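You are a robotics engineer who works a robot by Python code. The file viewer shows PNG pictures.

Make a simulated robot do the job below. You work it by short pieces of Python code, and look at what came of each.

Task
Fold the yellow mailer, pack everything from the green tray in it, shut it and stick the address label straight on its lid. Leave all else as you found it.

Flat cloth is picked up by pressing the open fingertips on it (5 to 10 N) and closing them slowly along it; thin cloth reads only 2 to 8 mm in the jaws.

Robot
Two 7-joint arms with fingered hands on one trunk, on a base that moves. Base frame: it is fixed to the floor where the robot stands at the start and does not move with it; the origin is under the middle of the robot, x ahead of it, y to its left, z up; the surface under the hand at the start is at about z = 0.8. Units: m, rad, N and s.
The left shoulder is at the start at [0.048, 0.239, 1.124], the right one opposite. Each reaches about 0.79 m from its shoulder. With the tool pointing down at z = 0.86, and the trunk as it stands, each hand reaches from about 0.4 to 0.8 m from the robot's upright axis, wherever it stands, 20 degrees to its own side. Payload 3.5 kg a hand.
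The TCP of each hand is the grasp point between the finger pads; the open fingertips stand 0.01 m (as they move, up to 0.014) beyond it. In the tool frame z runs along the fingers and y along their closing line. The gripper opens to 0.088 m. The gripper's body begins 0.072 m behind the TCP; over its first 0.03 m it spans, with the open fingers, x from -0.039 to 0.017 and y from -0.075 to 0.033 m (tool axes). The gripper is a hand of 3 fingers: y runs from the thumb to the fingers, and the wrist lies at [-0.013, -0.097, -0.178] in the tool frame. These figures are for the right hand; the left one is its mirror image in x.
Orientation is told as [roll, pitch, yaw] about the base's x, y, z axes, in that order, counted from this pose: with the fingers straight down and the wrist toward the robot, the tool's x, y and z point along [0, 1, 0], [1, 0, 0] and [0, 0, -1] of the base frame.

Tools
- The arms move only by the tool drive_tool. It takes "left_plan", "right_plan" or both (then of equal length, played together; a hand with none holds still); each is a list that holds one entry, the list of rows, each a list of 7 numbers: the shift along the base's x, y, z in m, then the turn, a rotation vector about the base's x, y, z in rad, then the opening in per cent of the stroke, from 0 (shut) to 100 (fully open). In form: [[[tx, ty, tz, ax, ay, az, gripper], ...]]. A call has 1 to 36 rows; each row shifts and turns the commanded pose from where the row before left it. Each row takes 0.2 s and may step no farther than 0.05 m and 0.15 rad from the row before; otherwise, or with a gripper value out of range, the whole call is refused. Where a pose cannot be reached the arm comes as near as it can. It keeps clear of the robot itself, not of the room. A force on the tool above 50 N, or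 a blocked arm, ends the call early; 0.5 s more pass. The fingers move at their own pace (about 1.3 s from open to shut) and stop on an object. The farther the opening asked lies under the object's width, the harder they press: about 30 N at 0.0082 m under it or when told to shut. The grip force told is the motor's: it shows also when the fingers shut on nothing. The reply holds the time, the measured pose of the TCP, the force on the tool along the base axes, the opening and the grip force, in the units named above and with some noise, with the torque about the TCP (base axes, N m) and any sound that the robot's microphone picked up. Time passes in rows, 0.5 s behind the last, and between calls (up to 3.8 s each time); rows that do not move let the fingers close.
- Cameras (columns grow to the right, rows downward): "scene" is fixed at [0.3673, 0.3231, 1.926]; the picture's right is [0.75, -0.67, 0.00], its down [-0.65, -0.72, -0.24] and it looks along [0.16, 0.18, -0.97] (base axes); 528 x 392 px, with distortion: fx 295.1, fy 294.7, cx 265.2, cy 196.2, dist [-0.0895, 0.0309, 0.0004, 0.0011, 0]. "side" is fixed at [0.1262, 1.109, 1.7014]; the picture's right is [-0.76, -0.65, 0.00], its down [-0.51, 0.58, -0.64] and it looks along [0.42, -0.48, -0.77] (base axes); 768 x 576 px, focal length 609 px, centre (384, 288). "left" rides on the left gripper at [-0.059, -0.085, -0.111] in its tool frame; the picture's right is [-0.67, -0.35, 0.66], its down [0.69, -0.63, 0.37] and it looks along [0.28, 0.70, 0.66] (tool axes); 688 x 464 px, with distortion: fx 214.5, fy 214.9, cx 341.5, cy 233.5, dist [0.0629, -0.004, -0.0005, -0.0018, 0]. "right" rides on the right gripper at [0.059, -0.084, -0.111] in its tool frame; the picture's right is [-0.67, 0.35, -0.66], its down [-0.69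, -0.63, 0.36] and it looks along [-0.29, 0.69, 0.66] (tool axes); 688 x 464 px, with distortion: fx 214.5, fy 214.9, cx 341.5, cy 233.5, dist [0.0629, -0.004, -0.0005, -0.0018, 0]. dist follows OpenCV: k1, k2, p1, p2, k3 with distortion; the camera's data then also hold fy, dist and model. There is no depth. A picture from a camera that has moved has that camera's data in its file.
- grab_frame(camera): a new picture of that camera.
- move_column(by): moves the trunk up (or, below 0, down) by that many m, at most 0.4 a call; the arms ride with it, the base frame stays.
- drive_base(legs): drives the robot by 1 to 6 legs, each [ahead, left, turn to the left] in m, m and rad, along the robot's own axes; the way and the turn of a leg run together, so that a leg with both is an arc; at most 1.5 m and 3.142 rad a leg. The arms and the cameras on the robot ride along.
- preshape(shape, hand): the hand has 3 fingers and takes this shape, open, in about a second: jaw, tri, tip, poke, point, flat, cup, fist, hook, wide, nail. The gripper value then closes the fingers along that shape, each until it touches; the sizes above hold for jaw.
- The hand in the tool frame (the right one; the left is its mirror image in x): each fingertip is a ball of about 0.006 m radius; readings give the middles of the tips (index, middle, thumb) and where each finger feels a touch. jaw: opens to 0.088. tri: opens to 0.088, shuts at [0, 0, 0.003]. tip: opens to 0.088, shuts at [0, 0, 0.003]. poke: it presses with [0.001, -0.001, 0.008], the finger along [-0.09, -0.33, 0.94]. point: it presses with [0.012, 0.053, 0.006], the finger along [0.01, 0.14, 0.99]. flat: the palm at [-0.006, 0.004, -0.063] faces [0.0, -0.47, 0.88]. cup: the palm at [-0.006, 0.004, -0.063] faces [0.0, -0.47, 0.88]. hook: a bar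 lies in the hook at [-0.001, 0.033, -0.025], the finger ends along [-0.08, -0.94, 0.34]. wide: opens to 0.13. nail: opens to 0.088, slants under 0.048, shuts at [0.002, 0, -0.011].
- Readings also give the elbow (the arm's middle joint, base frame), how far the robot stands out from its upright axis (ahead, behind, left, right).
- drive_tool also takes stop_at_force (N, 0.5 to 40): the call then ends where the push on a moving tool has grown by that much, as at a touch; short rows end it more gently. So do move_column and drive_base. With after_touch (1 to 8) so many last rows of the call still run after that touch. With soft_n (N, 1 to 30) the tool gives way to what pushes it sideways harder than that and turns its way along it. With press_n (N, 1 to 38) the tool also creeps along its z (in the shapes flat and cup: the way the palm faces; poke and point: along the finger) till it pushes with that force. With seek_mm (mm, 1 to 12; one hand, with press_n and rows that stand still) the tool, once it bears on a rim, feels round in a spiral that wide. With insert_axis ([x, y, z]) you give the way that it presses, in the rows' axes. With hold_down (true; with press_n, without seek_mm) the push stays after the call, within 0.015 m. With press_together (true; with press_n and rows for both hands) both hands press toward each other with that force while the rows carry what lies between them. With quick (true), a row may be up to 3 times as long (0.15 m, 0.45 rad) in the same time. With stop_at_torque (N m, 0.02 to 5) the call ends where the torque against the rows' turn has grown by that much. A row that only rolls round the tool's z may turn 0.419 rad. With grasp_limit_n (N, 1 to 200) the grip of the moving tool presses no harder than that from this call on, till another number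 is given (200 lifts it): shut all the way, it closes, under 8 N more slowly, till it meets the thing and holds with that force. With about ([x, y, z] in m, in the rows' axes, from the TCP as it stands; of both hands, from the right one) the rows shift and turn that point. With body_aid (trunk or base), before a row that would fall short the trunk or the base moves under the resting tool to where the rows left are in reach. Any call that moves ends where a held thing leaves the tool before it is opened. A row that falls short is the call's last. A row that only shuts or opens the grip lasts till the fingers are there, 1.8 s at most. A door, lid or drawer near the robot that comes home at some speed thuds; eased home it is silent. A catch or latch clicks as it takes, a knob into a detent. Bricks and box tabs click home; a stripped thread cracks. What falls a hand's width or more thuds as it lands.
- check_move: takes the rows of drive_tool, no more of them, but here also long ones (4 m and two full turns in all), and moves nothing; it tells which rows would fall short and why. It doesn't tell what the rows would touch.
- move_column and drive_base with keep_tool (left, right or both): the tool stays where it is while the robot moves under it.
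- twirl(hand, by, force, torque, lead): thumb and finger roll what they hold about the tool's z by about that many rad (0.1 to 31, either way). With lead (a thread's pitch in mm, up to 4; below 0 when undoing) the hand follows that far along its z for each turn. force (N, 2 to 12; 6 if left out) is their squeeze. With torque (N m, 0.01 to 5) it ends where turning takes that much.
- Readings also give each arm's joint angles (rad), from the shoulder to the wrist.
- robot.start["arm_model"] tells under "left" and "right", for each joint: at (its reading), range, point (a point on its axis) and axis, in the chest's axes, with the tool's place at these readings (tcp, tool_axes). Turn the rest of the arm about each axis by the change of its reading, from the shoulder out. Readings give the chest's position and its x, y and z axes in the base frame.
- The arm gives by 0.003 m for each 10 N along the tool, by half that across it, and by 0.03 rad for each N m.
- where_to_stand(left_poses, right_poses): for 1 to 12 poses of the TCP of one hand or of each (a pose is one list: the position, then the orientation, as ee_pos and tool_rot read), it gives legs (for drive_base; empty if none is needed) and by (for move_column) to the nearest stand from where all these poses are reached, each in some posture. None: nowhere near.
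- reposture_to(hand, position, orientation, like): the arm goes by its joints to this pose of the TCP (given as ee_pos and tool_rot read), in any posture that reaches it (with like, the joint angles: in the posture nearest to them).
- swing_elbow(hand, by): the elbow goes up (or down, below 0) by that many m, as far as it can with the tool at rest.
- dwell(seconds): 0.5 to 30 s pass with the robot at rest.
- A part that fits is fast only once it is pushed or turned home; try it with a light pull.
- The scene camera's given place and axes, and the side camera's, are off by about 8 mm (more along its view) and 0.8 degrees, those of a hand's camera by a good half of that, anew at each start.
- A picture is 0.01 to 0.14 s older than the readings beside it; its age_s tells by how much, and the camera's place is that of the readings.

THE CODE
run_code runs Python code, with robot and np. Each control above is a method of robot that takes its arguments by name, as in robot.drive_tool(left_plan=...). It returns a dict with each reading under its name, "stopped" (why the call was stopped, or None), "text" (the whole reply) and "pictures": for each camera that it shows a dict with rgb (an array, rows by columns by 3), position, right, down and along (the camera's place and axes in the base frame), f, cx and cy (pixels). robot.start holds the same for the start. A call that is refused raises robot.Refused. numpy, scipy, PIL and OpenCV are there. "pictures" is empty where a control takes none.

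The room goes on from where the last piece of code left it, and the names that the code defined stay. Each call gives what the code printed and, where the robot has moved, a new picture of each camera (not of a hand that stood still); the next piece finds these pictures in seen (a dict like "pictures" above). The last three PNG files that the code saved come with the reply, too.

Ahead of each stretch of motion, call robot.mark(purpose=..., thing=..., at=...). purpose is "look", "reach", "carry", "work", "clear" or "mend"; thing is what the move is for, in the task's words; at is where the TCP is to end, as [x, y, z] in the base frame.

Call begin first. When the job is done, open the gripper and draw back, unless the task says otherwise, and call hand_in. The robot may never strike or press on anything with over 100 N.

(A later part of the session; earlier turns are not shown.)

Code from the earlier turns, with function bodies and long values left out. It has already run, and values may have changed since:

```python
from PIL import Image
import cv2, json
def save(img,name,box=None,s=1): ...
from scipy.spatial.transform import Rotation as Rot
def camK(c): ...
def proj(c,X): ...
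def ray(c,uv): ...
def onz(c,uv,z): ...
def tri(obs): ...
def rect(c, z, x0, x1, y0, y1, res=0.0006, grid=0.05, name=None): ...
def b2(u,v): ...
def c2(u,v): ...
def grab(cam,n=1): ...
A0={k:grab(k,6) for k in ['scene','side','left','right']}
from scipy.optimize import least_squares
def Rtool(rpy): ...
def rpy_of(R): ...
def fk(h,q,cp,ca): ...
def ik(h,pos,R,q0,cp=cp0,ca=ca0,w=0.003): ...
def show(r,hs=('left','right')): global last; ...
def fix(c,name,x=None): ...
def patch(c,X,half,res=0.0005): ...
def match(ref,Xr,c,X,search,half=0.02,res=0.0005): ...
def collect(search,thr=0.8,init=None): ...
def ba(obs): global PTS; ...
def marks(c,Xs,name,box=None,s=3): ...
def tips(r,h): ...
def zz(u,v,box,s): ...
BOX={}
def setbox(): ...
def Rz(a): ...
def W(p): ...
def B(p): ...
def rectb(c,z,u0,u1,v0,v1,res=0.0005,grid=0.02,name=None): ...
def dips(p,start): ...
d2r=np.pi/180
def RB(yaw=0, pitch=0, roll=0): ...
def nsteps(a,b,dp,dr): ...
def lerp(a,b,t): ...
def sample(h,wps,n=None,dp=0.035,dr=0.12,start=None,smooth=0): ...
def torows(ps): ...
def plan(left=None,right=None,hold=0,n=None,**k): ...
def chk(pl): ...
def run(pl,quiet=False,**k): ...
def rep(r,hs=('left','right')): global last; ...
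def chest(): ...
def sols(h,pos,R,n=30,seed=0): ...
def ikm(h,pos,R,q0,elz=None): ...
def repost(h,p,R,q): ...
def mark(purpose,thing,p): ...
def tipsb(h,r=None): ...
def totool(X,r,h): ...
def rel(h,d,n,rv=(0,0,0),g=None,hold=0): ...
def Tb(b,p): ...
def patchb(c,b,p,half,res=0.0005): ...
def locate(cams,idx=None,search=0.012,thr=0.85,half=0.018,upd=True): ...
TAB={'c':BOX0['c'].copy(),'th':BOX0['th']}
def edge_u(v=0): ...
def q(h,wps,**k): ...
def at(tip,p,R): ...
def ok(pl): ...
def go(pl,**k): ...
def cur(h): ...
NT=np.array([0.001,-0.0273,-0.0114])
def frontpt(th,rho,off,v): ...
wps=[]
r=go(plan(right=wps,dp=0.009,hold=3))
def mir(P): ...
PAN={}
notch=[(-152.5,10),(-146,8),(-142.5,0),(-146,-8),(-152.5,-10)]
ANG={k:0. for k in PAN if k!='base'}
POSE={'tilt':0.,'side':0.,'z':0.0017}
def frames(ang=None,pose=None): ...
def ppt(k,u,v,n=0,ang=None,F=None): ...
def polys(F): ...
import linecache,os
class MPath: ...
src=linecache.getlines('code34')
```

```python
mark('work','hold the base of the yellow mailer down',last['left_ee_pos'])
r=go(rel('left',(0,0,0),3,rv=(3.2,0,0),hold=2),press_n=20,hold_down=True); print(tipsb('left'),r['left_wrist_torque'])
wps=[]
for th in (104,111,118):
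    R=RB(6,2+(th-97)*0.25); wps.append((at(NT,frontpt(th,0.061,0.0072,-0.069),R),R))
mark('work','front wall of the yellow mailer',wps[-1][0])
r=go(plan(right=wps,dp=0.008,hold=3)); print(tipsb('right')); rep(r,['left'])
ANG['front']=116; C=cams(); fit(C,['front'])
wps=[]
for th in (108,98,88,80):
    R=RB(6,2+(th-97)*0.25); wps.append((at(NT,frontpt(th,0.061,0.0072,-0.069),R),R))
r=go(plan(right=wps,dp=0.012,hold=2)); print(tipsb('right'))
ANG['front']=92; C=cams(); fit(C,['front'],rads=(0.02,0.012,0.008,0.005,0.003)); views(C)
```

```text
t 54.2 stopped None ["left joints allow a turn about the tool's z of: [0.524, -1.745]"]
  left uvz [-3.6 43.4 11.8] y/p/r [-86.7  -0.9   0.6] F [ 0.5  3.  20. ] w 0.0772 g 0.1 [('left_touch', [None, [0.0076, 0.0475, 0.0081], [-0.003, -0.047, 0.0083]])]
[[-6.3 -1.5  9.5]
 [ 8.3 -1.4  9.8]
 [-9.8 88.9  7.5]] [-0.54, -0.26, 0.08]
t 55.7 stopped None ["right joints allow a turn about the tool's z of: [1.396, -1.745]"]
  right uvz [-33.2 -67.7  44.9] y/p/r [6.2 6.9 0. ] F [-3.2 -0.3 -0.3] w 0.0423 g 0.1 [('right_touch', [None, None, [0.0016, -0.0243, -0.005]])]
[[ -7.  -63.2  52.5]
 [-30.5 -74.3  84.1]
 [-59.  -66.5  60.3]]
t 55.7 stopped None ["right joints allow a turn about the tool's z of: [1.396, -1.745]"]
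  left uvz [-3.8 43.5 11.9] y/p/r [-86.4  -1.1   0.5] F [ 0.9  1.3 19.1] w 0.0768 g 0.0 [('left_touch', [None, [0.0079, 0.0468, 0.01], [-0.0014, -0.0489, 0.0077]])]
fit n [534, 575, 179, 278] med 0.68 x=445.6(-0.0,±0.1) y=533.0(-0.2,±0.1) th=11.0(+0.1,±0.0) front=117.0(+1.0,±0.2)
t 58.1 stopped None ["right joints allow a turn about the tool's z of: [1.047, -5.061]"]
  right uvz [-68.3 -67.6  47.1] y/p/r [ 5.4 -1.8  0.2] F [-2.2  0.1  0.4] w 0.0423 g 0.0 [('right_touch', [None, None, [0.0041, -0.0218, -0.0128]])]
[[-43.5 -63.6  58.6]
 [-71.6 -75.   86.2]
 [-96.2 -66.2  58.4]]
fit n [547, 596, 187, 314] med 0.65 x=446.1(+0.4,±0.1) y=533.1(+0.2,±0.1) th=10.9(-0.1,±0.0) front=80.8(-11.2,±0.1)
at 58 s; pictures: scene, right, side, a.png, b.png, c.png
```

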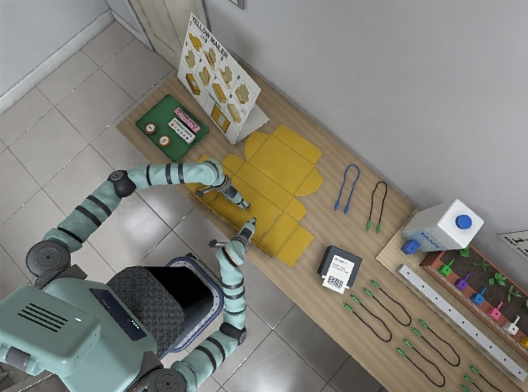

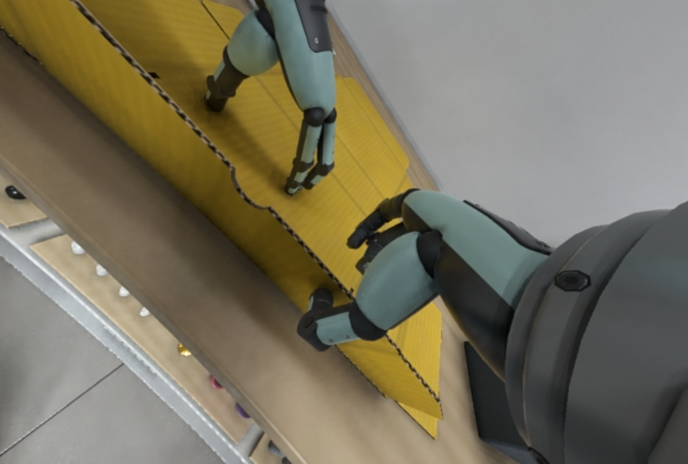

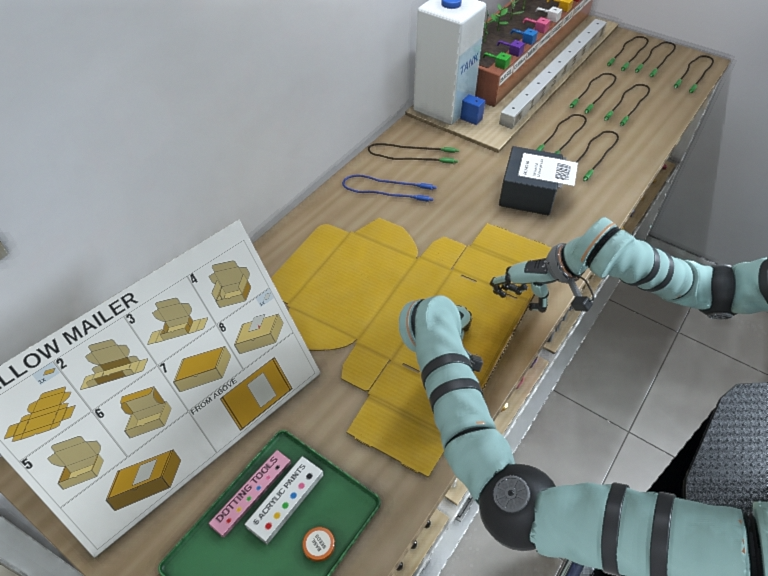

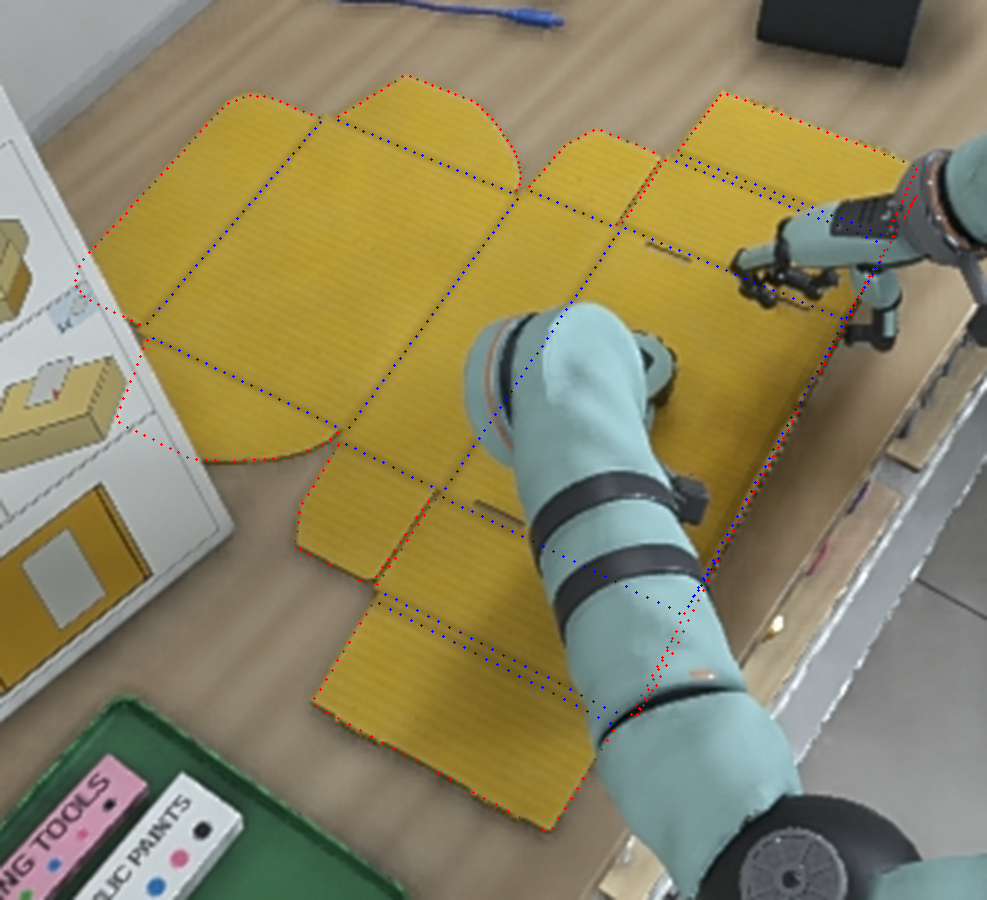

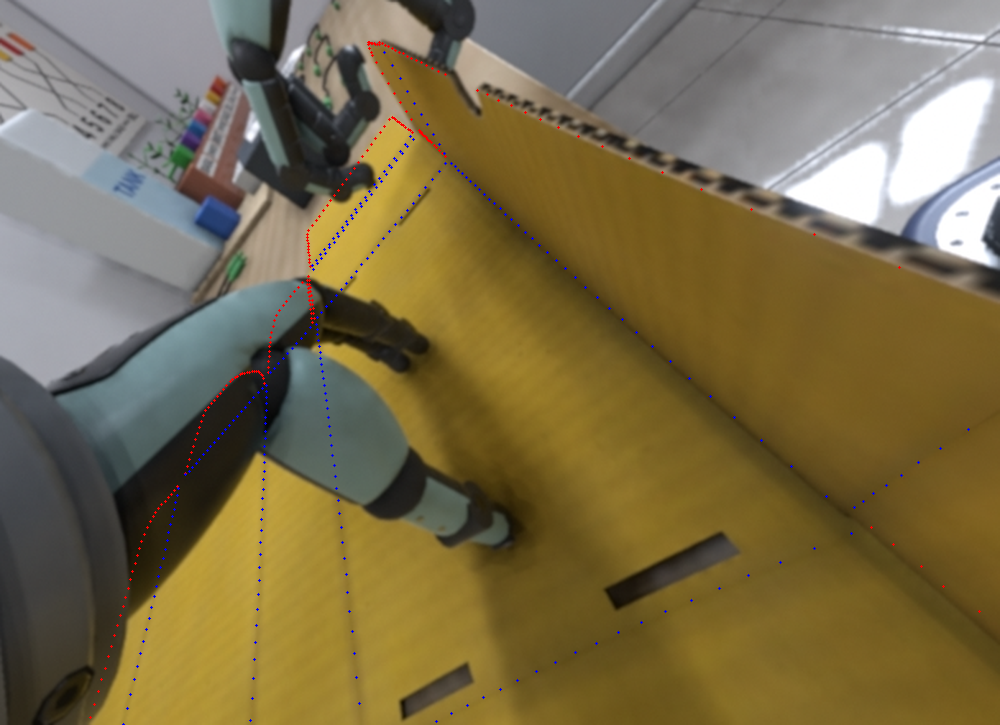

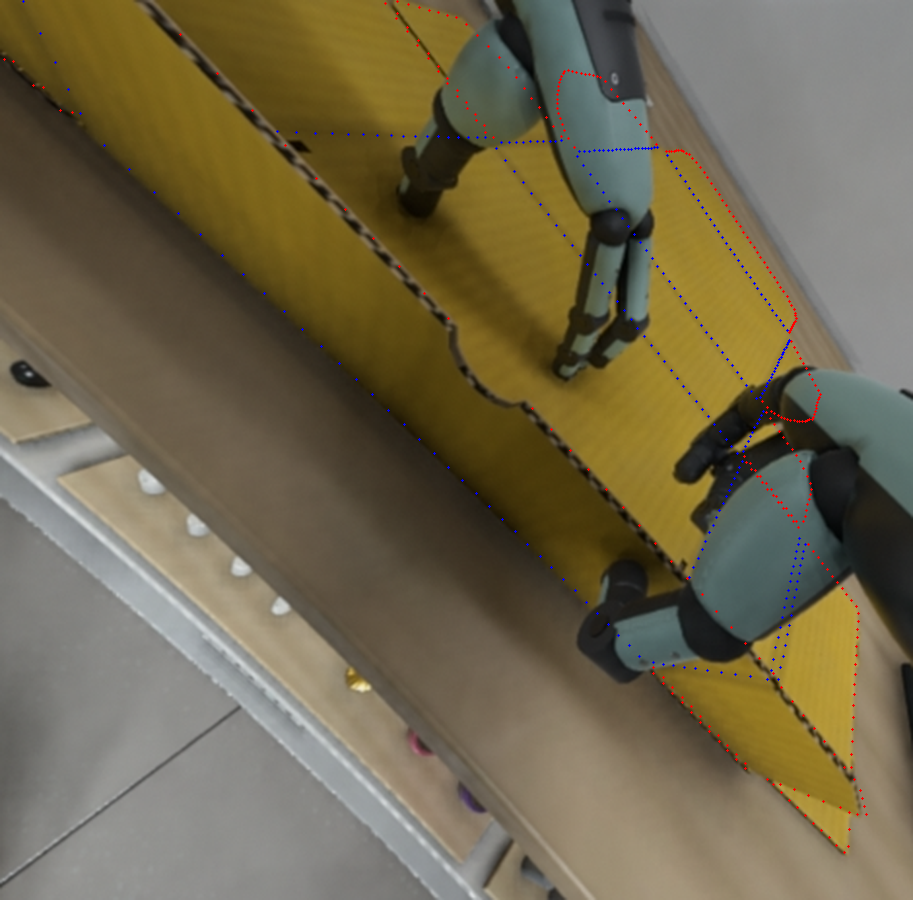

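```python
def fw(th,v=-0.069,rho=0.061):
    R=RB(6,float(np.interp(th,[0,97,130,160],[-24,2,10,25]))); return (at(NT,frontpt(th,rho,0.0072,v),R),R)
r=go(plan(right=[fw(t) for t in (70,60)],dp=0.012,hold=4)); print(r['text'].count('mean'),[l for l in r['text'].split('\n') if 'mean' in l])
ANG['front']=62; C=cams(); fit(C,['front'],rads=(0.015,0.008,0.005,0.003))
if r.get('right_touch') and any(r['right_touch']):
    r=go(plan(right=[fw(t) for t in (50,40)],dp=0.012,hold=4))
    ANG['front']=45; C=cams(); fit(C,['front'],rads=(0.015,0.008,0.005,0.003))
overlay(C[3],'a.png','auto');
```

```text
t 59.7 stopped None ["right joints allow a turn about the tool's z of: [0.873, -5.061]"]
  right uvz [-88.6 -67.3  42.6] y/p/r [ 6.2 -7.8 -0.1] F [ 0.2 -0.2 -0.5] w 0.0425 g 0.1 
2 ['left_mean force: [1.89, 1.78, 19.51]', 'right_mean force: [-0.24, -0.1, -0.15]']
fit n [571, 590, 183, 346] med 0.64 x=446.9(+0.8,±0.1) y=533.3(+0.1,±0.1) th=11.0(+0.1,±0.0) front=59.5(-2.5,±0.1)
at 60 s; pictures: scene, right, side, a.png
```

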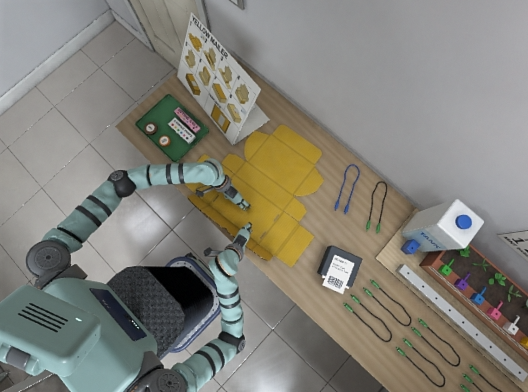

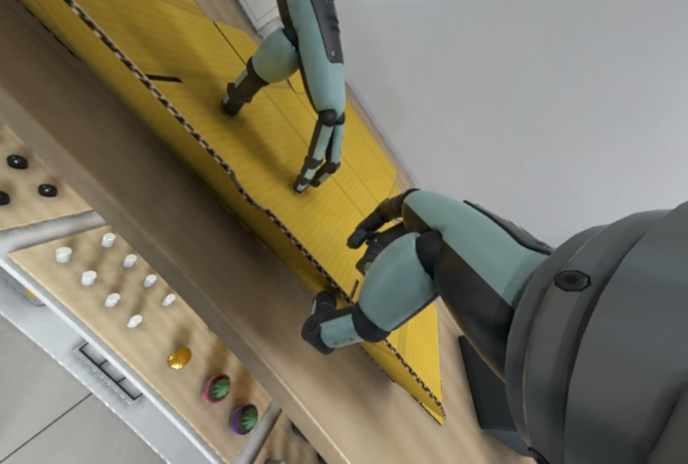

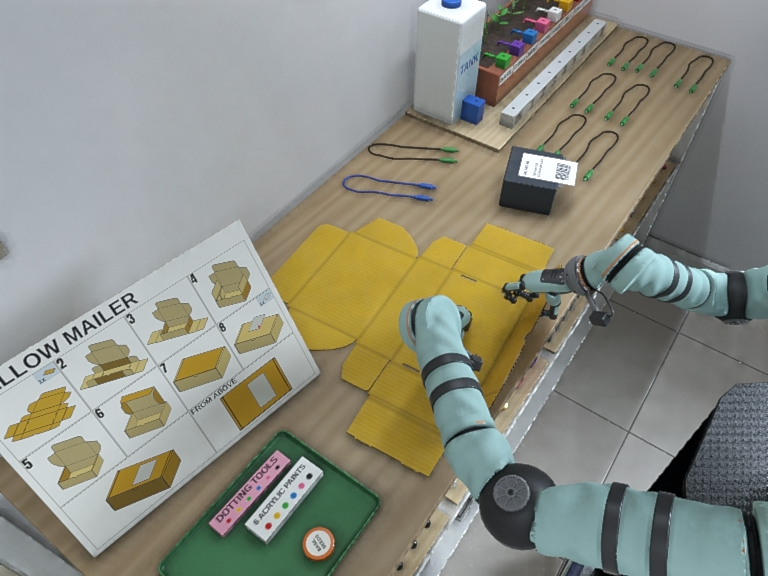

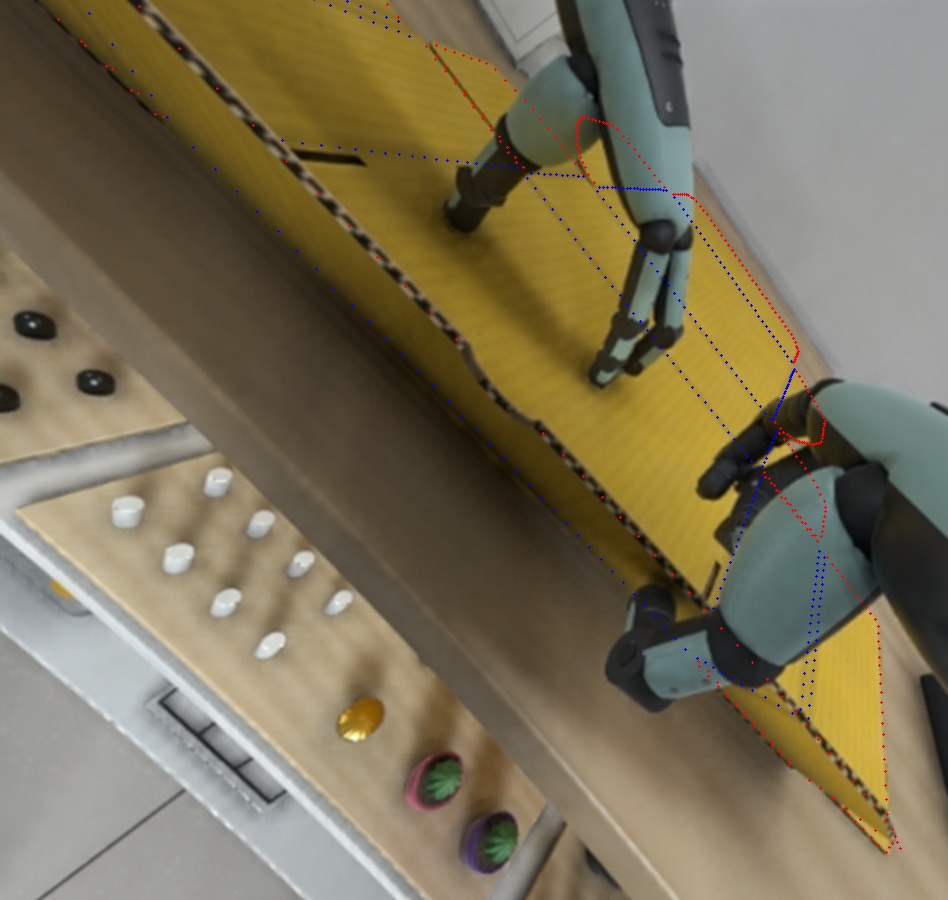

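```python
mark('work','hold the base of the yellow mailer down',last['left_ee_pos'])
r=go(rel('left',(0.003,0,0),3,rv=(0,14,0),hold=1),press_n=20,hold_down=True); print(tipsb('left'))
def fw(th,v=-0.072,rho=0.060):
    R=RB(5,float(np.interp(th,[0,97,150],[-24,0,6]))); return (at(NT,frontpt(th,rho,0.0072,v),R),R)
wps=[fw(t) for t in np.arange(70,149,6.5)]
mark('work','front wall of the yellow mailer',wps[-1][0])
r=go(plan(right=wps,dp=0.011,hold=3)); print(tipsb('right'),r['right_mean force']); rep(r,['left'])
ANG['front']=146; C=cams(); fit(C,['front']); views(C)
```

```text
t 61.0 stopped None ["left joints allow a turn about the tool's z of: [0.0, -2.443]"]
  left uvz [-0.4 43.4 13.3] y/p/r [-87.4  -1.4 -13.5] F [ 0.6  2.2 23.9] w 0.0783 g 0.0 [('left_touch', [None, [0.0109, 0.0459, 0.0098], None])]
[[-3.9 -1.6 12.8]
 [ 7.2 -0.1  9.6]
 [-3.3 88.9  9. ]]
t 64.0 stopped None ["right joints allow a turn about the tool's z of: [1.571, -1.571]"]
  right uvz [ -9.  -71.1  29. ] y/p/r [ 5.1  5.9 -0.1] F [-14.   -2.1  14.9] w 0.0419 g 0.0 [('right_touch', [None, None, [-0.0019, -0.024, -0.0039]])]
[[ 17.1 -67.1  37. ]
 [ -7.  -77.8  68.3]
 [-36.4 -72.3  42.9]] [-13.09, -3.83, 14.97]
t 64.0 stopped None ["right joints allow a turn about the tool's z of: [1.571, -1.571]"]
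  left uvz [-0.5 44.5 13.9] y/p/r [-86.8  -0.9 -13.2] F [ 4.3  1.4 19.8] w 0.0787 g 0.1 [('left_touch', [None, [0.0143, 0.0469, 0.0093], None])]
fit n [520, 568, 151, 235] med 0.69 x=448.8(+1.9,±0.1) y=532.9(-0.4,±0.1) th=11.5(+0.6,±0.0) front=143.1(-2.9,±0.3)
at 64 s; pictures: scene, right, left, side, a.png, b.png, c.png
```

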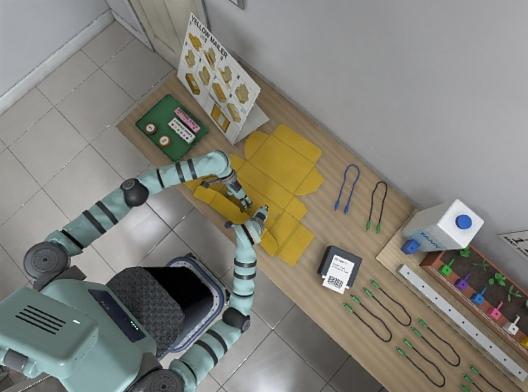

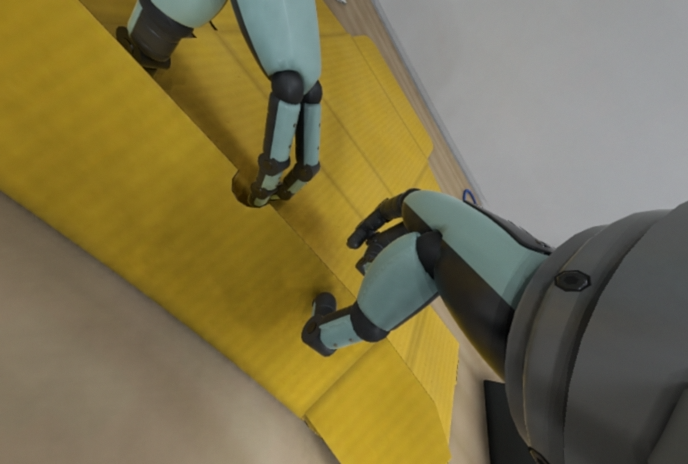

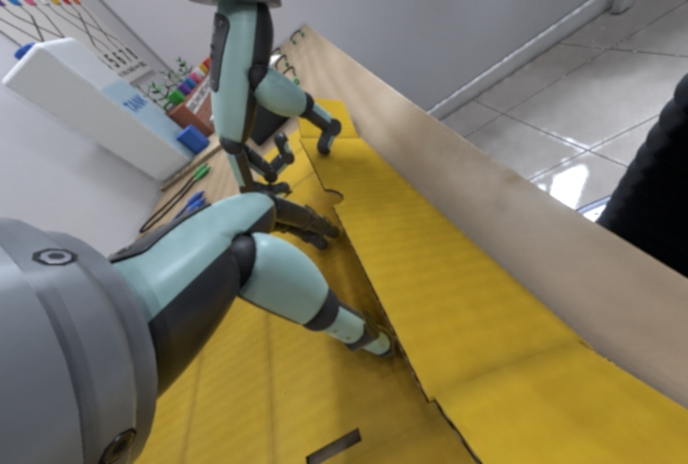

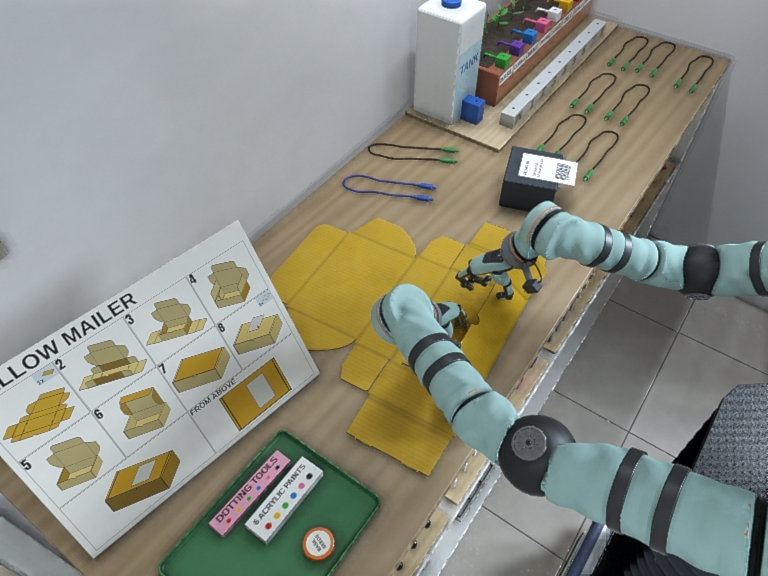

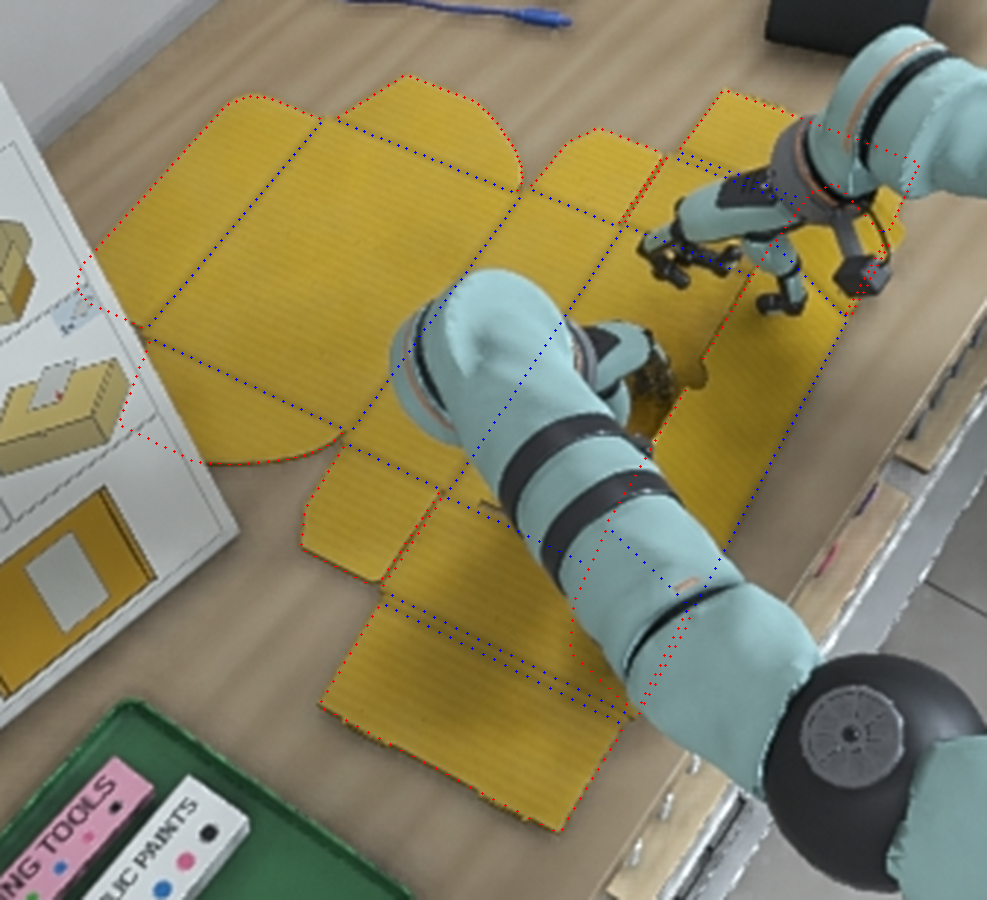

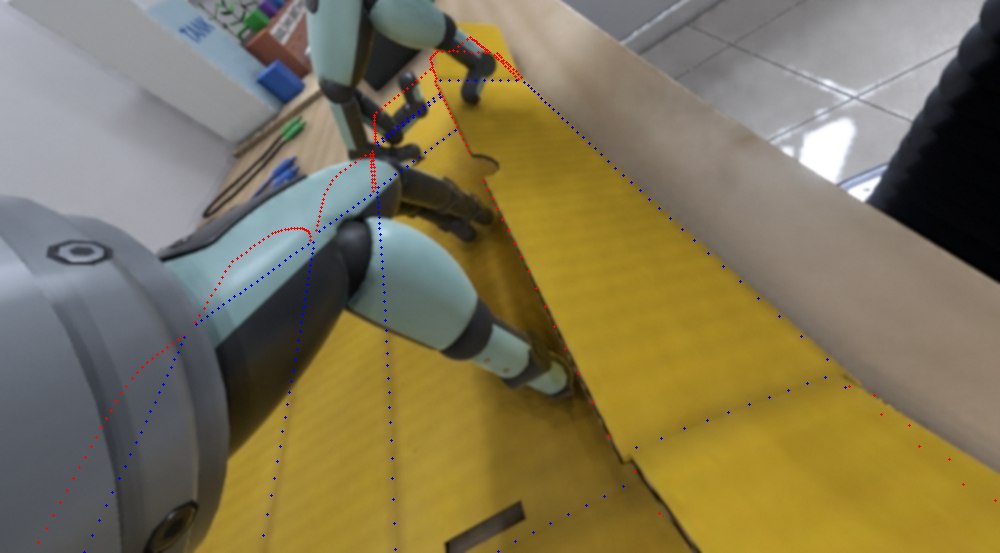

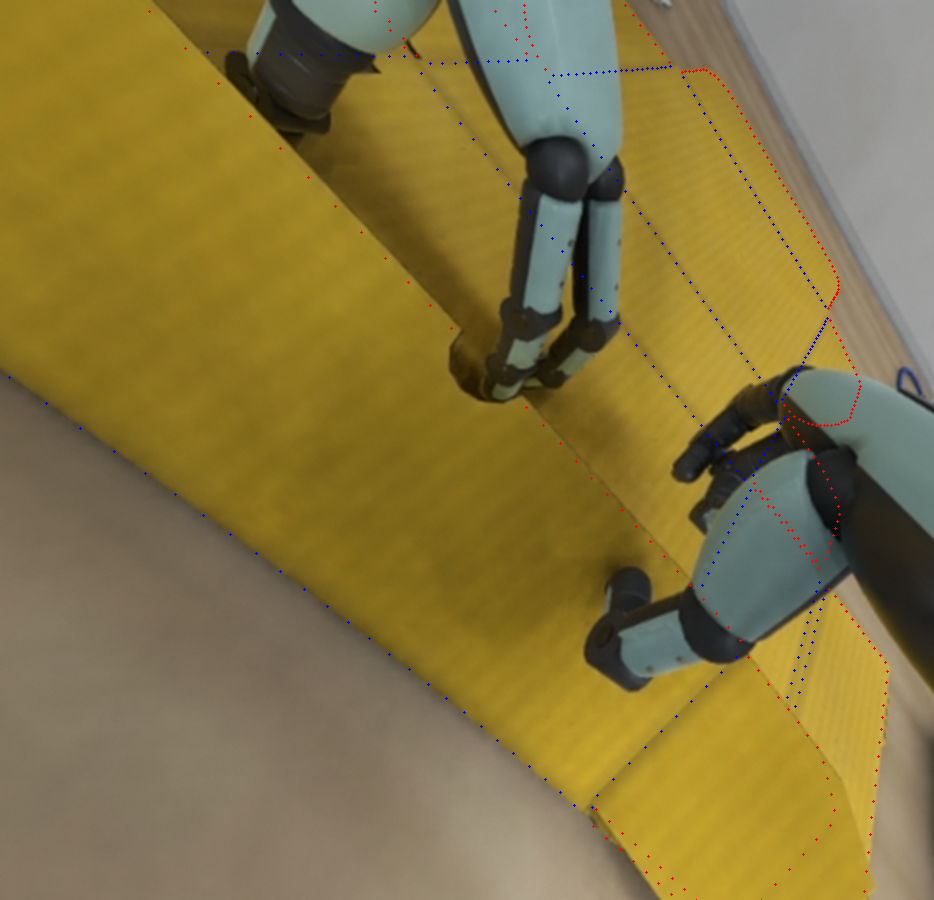

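```python
fit(C,['front','feL','feR','oL','oR'],pose=('x','y','th','tilt'),rads=(0.008,0.005,0.003,0.003))
save(C[3]['rgb'],'c.png',(250,300,500,464),4)
POSE['tilt']=0; ANG.update(oL=0,oR=0)
wps=[fw(t) for t in (135,122,110,98,86,78)]
r=go(plan(right=wps,dp=0.016,hold=3)); print(tipsb('right'),r['right_mean force']); rep(r,['left'])
ANG.update(front=80,feL=0,feR=0); C=cams(); fit(C,['front']); fit(C,['front','feL','feR'],rads=(0.005,0.003)); views(C,(2,3))
```

```text
fit n [523, 561, 148, 238] med 0.58 x=448.7(-0.2,±0.1) y=533.2(+0.3,±0.1) th=11.5(-0.0,±0.0) tilt=0.2(+0.2,±0.0) front=143.5(+0.3,±0.3) feL=-17.7(-14.9,±1.0) feR=-2.4(-2.0,±0.6) oL=-0.1(-0.1,±0.3) oR=0.8(+0.8,±0.1)
t 65.7 stopped None ["right joints allow a turn about the tool's z of: [1.047, -5.061]"]
  right uvz [-71.4 -69.8  47.6] y/p/r [ 5.1 -5.  -0.1] F [0.7 0.1 0.3] w 0.0414 g 0.0 
[[-47.3 -66.   60.5]
 [-76.9 -77.2  86.4]
 [-98.6 -72.7  55.7]] [-0.26, -0.15, 0.12]
t 65.7 stopped None ["right joints allow a turn about the tool's z of: [1.047, -5.061]"]
  left uvz [-1.7 43.5 14.4] y/p/r [-87.7  -0.8 -13.5] F [ 1.2  1.4 19. ] w 0.0785 g 0.0 [('left_touch', [None, [0.0116, 0.047, 0.0108], None])]
fit n [549, 584, 160, 310] med 0.69 x=448.8(+0.1,±0.1) y=532.6(-0.5,±0.1) th=11.4(-0.1,±0.0) front=79.4(-0.6,±0.2)
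fit n [546, 597, 165, 319] med 0.66 x=448.9(+0.1,±0.1) y=532.6(-0.1,±0.1) th=11.4(+0.0,±0.0) front=79.6(+0.3,±0.1) feL=-8.2(-8.2,±1.3) feR=-4.9(-4.9,±0.2)
at 66 s; pictures: scene, right, side, c.png, a.png, b.png
```

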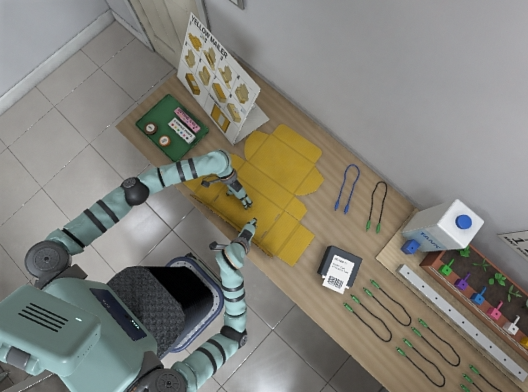

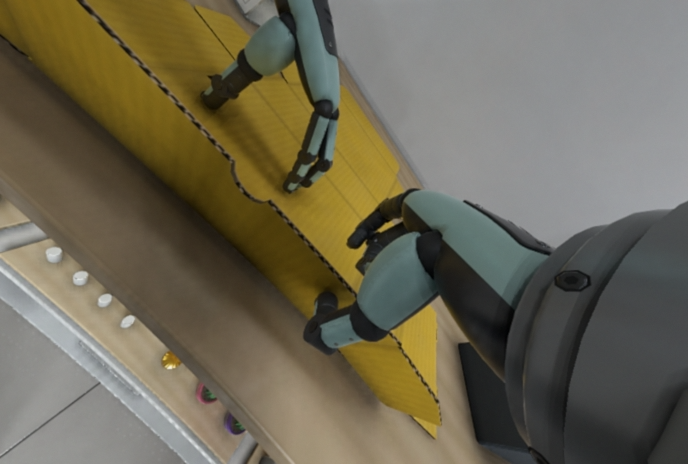

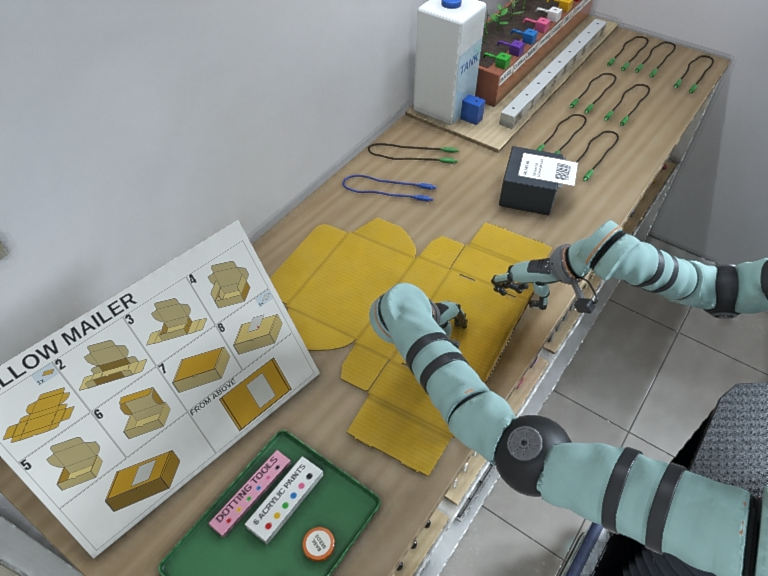

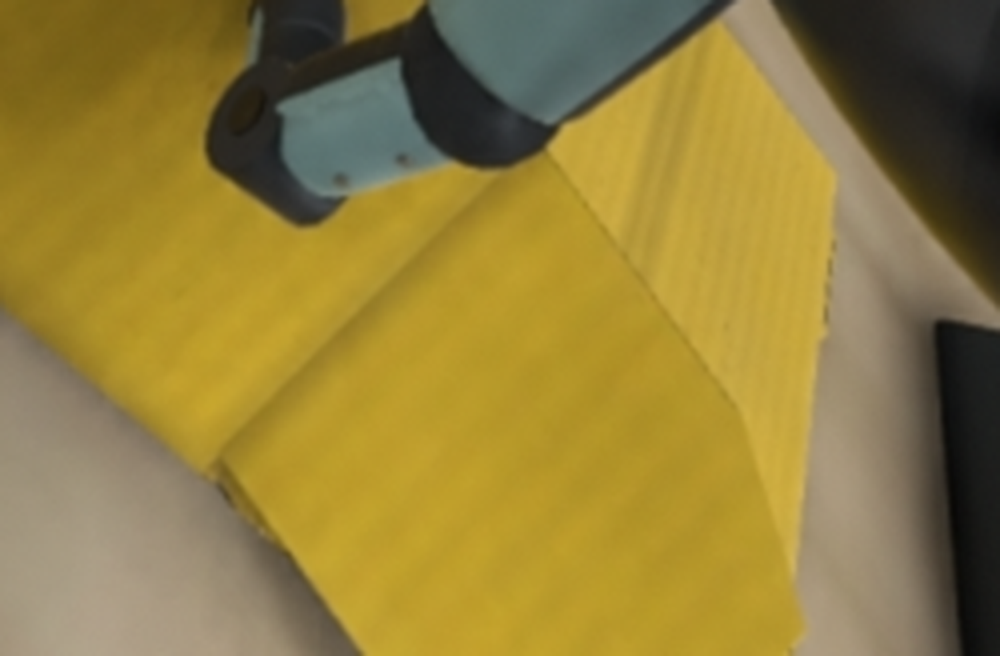

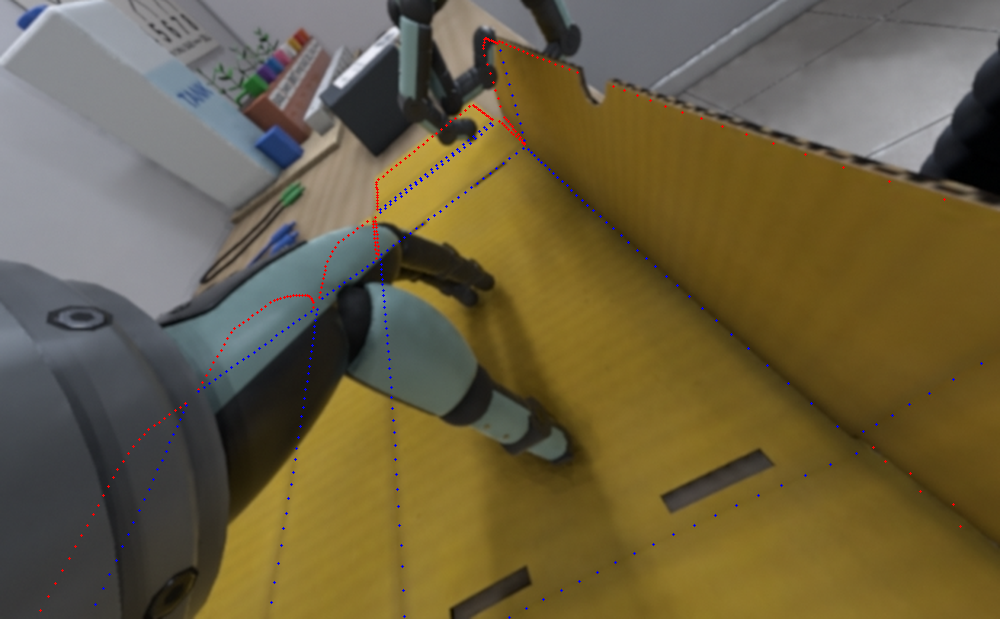

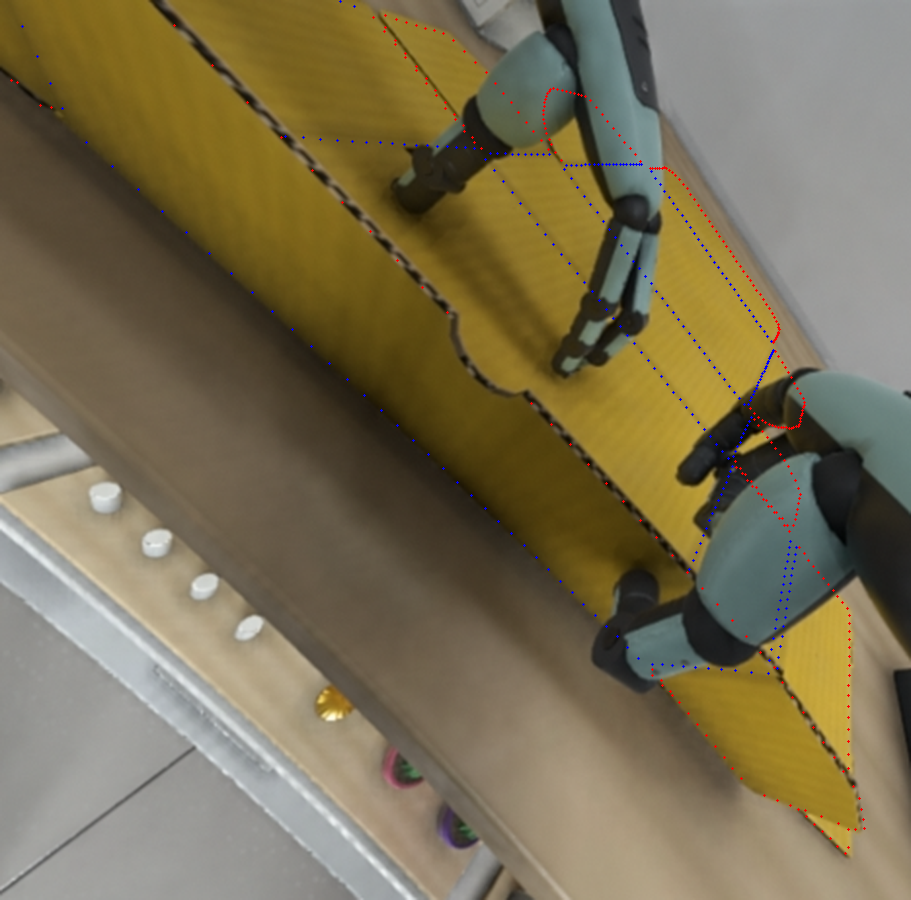

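```python
def TB(X): return (np.array(X)-TAB['c'])@Rz(TAB['th'])
cr=fix(A0['right'],'right'); cl=fix(A0['left'],'left'); cs=fix(A0['side'],'side')
def r2(u,v): return (u/2-0.25,v/2-0.25)
DISP={}
for nm,a,b in [('top back left',r2(337,248),c2(822,183)),('top back right',r2(528,352),c2(849,80)),('top front left',r2(235,380),c2(984,208)),('bot front left',r2(236,438),c2(958,283)),
               ('lab back left',r2(362,296),c2(864,166)),('lab back right',r2(494,362),c2(881,98)),('lab front left',r2(257,456),c2(1033,197)),('lab front right',r2(439,507),c2(1043,126))]:
    X,e=tri([(cr,a),(cs,b)]); DISP[nm]=X; print(nm,(TB(X)*1000).round(1),np.round(e,4))
# wide-hand joints from the earlier right-camera picture are gone; use the present left hand (wide, 60 per cent)
c=C[3]
def intool(c,uv,h,x=0,r=None):
    r=r or last; p,v=ray(c,[uv]); p=totool(p,r,h); v=v[0]@Rtool(r[h+'_tool_rot']); return (p+v*(x-p[0])/v[0])*1000
save(C[3]['rgb'],'a.png',(180,0,380,210),5)
print(TB(BOX['c']),TB(np.r_[last['robot x, y, heading'][:2],0]))
```

```text
top back left [  59.5 -330.    70.8] [0.0005 0.0005]
top back right [  97.5 -440.9   71.5] [0.0001 0.0001]
top front left [ -43.3 -365.3   75.6] [0.0011 0.0011]
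bot front left [ -41.  -364.6    5. ] [0.0002 0.0002]
lab back left [  41.9 -358.3   73.9] [0.0006 0.0006]
lab back right [  66.6 -430.8   74.9] [0.0006 0.0006]
lab front left [ -66.2 -395.2   74.9] [0.0001 0.0001]
lab front right [ -41.6 -466.8   76.4] [0.0007 0.0007]
[-0.0427 -0.0022  0.    ] [-0.6486  0.0048 -0.8   ]
at 66 s; pictures: a.png
```

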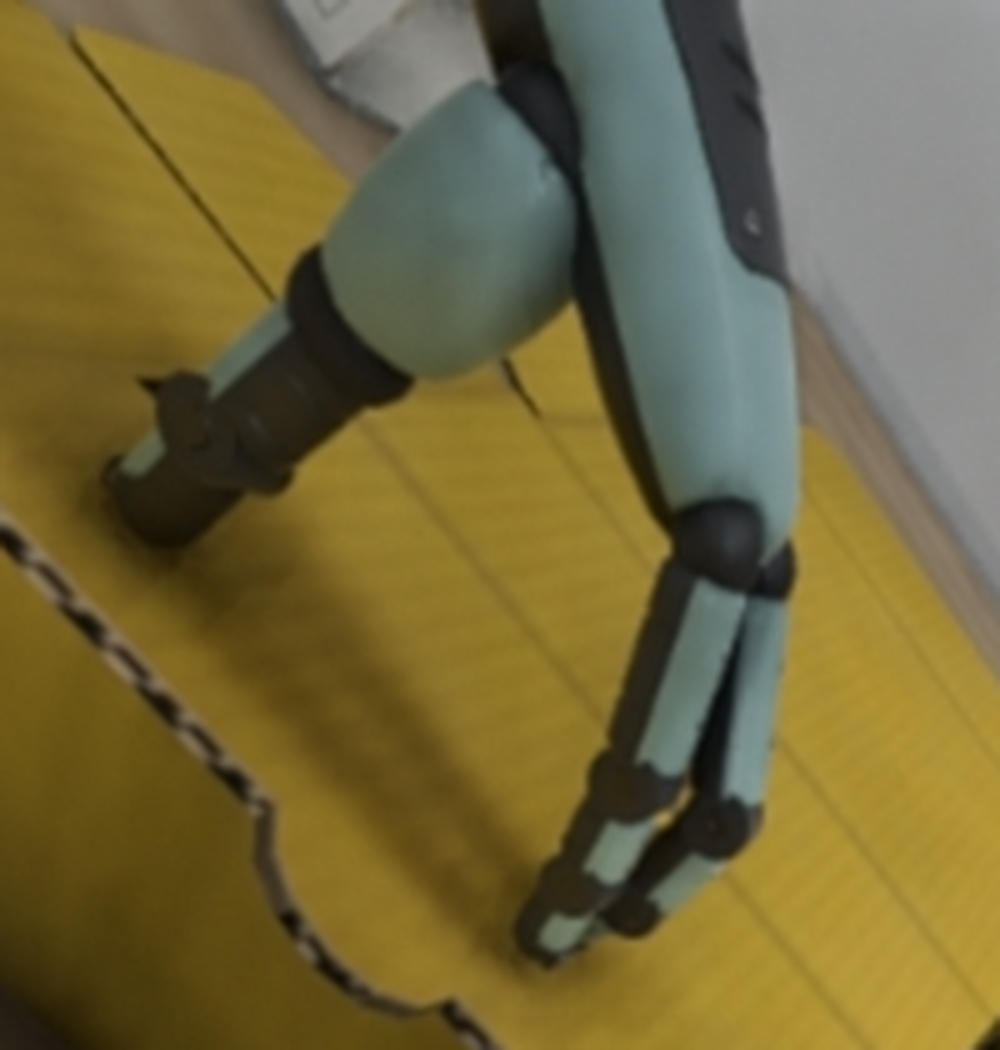

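```python
for nm,uv,x in [('iMCP',(718,540),-0.008),('iPIP',(632,788),-0.006),('iDIP',(572,885),-0.0055),('itip',(545,925),-0.005),('tCMC',(535,110),0.002),('tMCP',(350,325),0.001),('tIP',(220,430),0),('ttip',(160,500),0)]:
    print(nm,intool(C[3],zz(*uv,(180,0),5),'left',x).round(0))
def RT(yaw=0,pitch=0,roll=0): return Rz(TAB['th']-BOX['th'])@RB(yaw,pitch,roll)
def WT(p): return Tb(TAB,p)
pr=B(last['right_ee_pos'])
mark('clear','front wall of the yellow mailer',WT([-0.09,-0.24,0.13]))
pl=plan(right=[(W(pr+[-0.003,0,0.045]),None),(W([-0.06,-0.16,0.125]),RB(35,0),70),(WT([-0.09,-0.25,0.13]),RT(75,0),100)],
        left=[(W([-0.005,0.04,0.024]),RB(-88,0,-8)),(W([-0.05,-0.005,0.022]),RB(-90,0,-6)),(W([-0.066,-0.012,0.0165]),RB(-91,0,-6))],dp=0.03,smooth=1)
print(ok(pl))
```

```text
iMCP [ -8.  24. -68.]
iPIP [ -6.  39. -31.]
iDIP [ -6.  43. -10.]
itip [-5. 45.  0.]
tCMC [  2. -31. -82.]
tMCP [  1. -36. -43.]
tIP [  0. -43. -16.]
ttip [  0. -45.   0.]
True
at 66 s; pictures: scene, side
```

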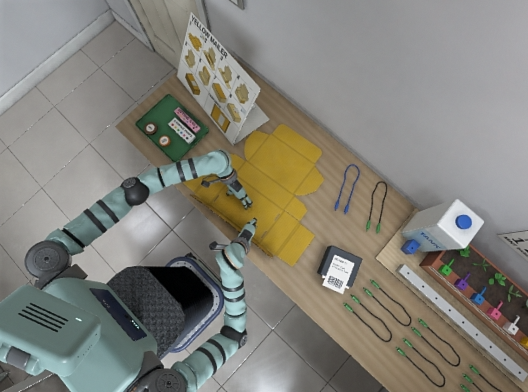

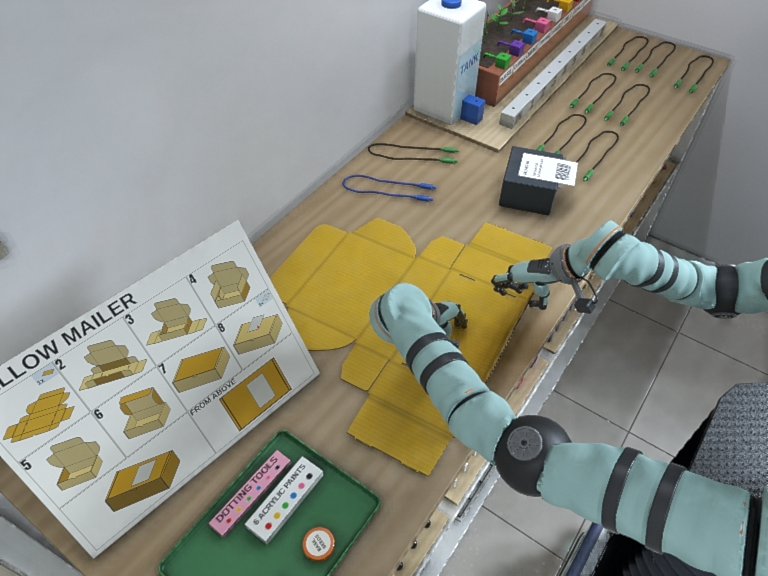

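```python
pl=plan(right=[(W(pr+[-0.003,0,0.045]),None),(W([-0.06,-0.16,0.125]),RB(35,0),70),(WT([-0.09,-0.25,0.13]),RT(75,0),100)],
        left=[(W([-0.005,0.04,0.024]),RB(-88,0,-8)),(W([-0.05,-0.005,0.022]),RB(-88,0,-6)),(W([-0.066,-0.012,0.0175]),RB(-88,0,-6))],dp=0.03,smooth=1)
r=go(pl); print(tipsb('left'))
mark('carry','yellow mailer, to overhang the table edge',WT([-0.203,-0.010,0.0175]))
pl=plan(left=[(WT([-0.125,-0.021,0.0175]),RT(-85,0,-6)),(WT([-0.16,-0.016,0.0175]),RT(-88,0,-6)),(WT([-0.203,-0.010,0.0175]),RT(-87,0,-6))],dp=0.012)
r=go(pl); 
BOX['c']=WT([-0.131,0.002,0]); BOX['th']=TAB['th']+0.01
C=cams(); fit(C,['front'],rads=(0.025,0.015,0.008,0.005,0.003)); views(C,(0,3)); print(edge_u(-0.2),edge_u(0),edge_u(0.2),TB(BOX['c']),tipsb('left'))
```

```text
t 69.0 stopped None ["left joints allow a turn about the tool's z of: [0.698, -2.443]", "right joints allow a turn about the tool's z of: [1.92, -0.873]"]
  left uvz [-67.4 -10.9  14.4] y/p/r [-88.    0.4  -6.4] F [-0.2  0.5  1.1] w 0.0784 g 0.0 [('left_touch', [None, [0.0132, 0.0467, 0.01], None])]
  right uvz [ -71.7 -242.5  129.7] y/p/r [68.5  0.1  0.4] F [ 0.1 -0.4 -0.5] w 0.0876 g 0.1 
[[-71.4 -55.8  11.8]
 [-57.2 -55.1  10.6]
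 [-69.5  34.4  11.8]]
t 70.9 stopped None ["left joints allow a turn about the tool's z of: [1.92, -1.92]"]
  left uvz [-159.5   10.5   18.6] y/p/r [-93.2  -0.2  -5.5] F [ 0.4 -0.5 -0.8] w 0.0784 g 0.0 [('left_touch', [None, None, [-0.0043, -0.0464, 0.005]])]
fit n [608, 565, 133, 415] med 0.69 x=364.8(+4.2,±0.1) y=527.2(-1.2,±0.1) th=4.8(-1.2,±0.0) front=69.9(-9.7,±0.1)
-0.047739964278422586 -0.05002975036896998 -0.05231953645951737 [-0.127   0.0004  0.    ] [[-78.2 -54.7  16.4]
 [-64.  -53.6  15.4]
 [-77.2  35.5  15.8]]
at 71 s; pictures: scene, right, left, side, a.png, b.png
```

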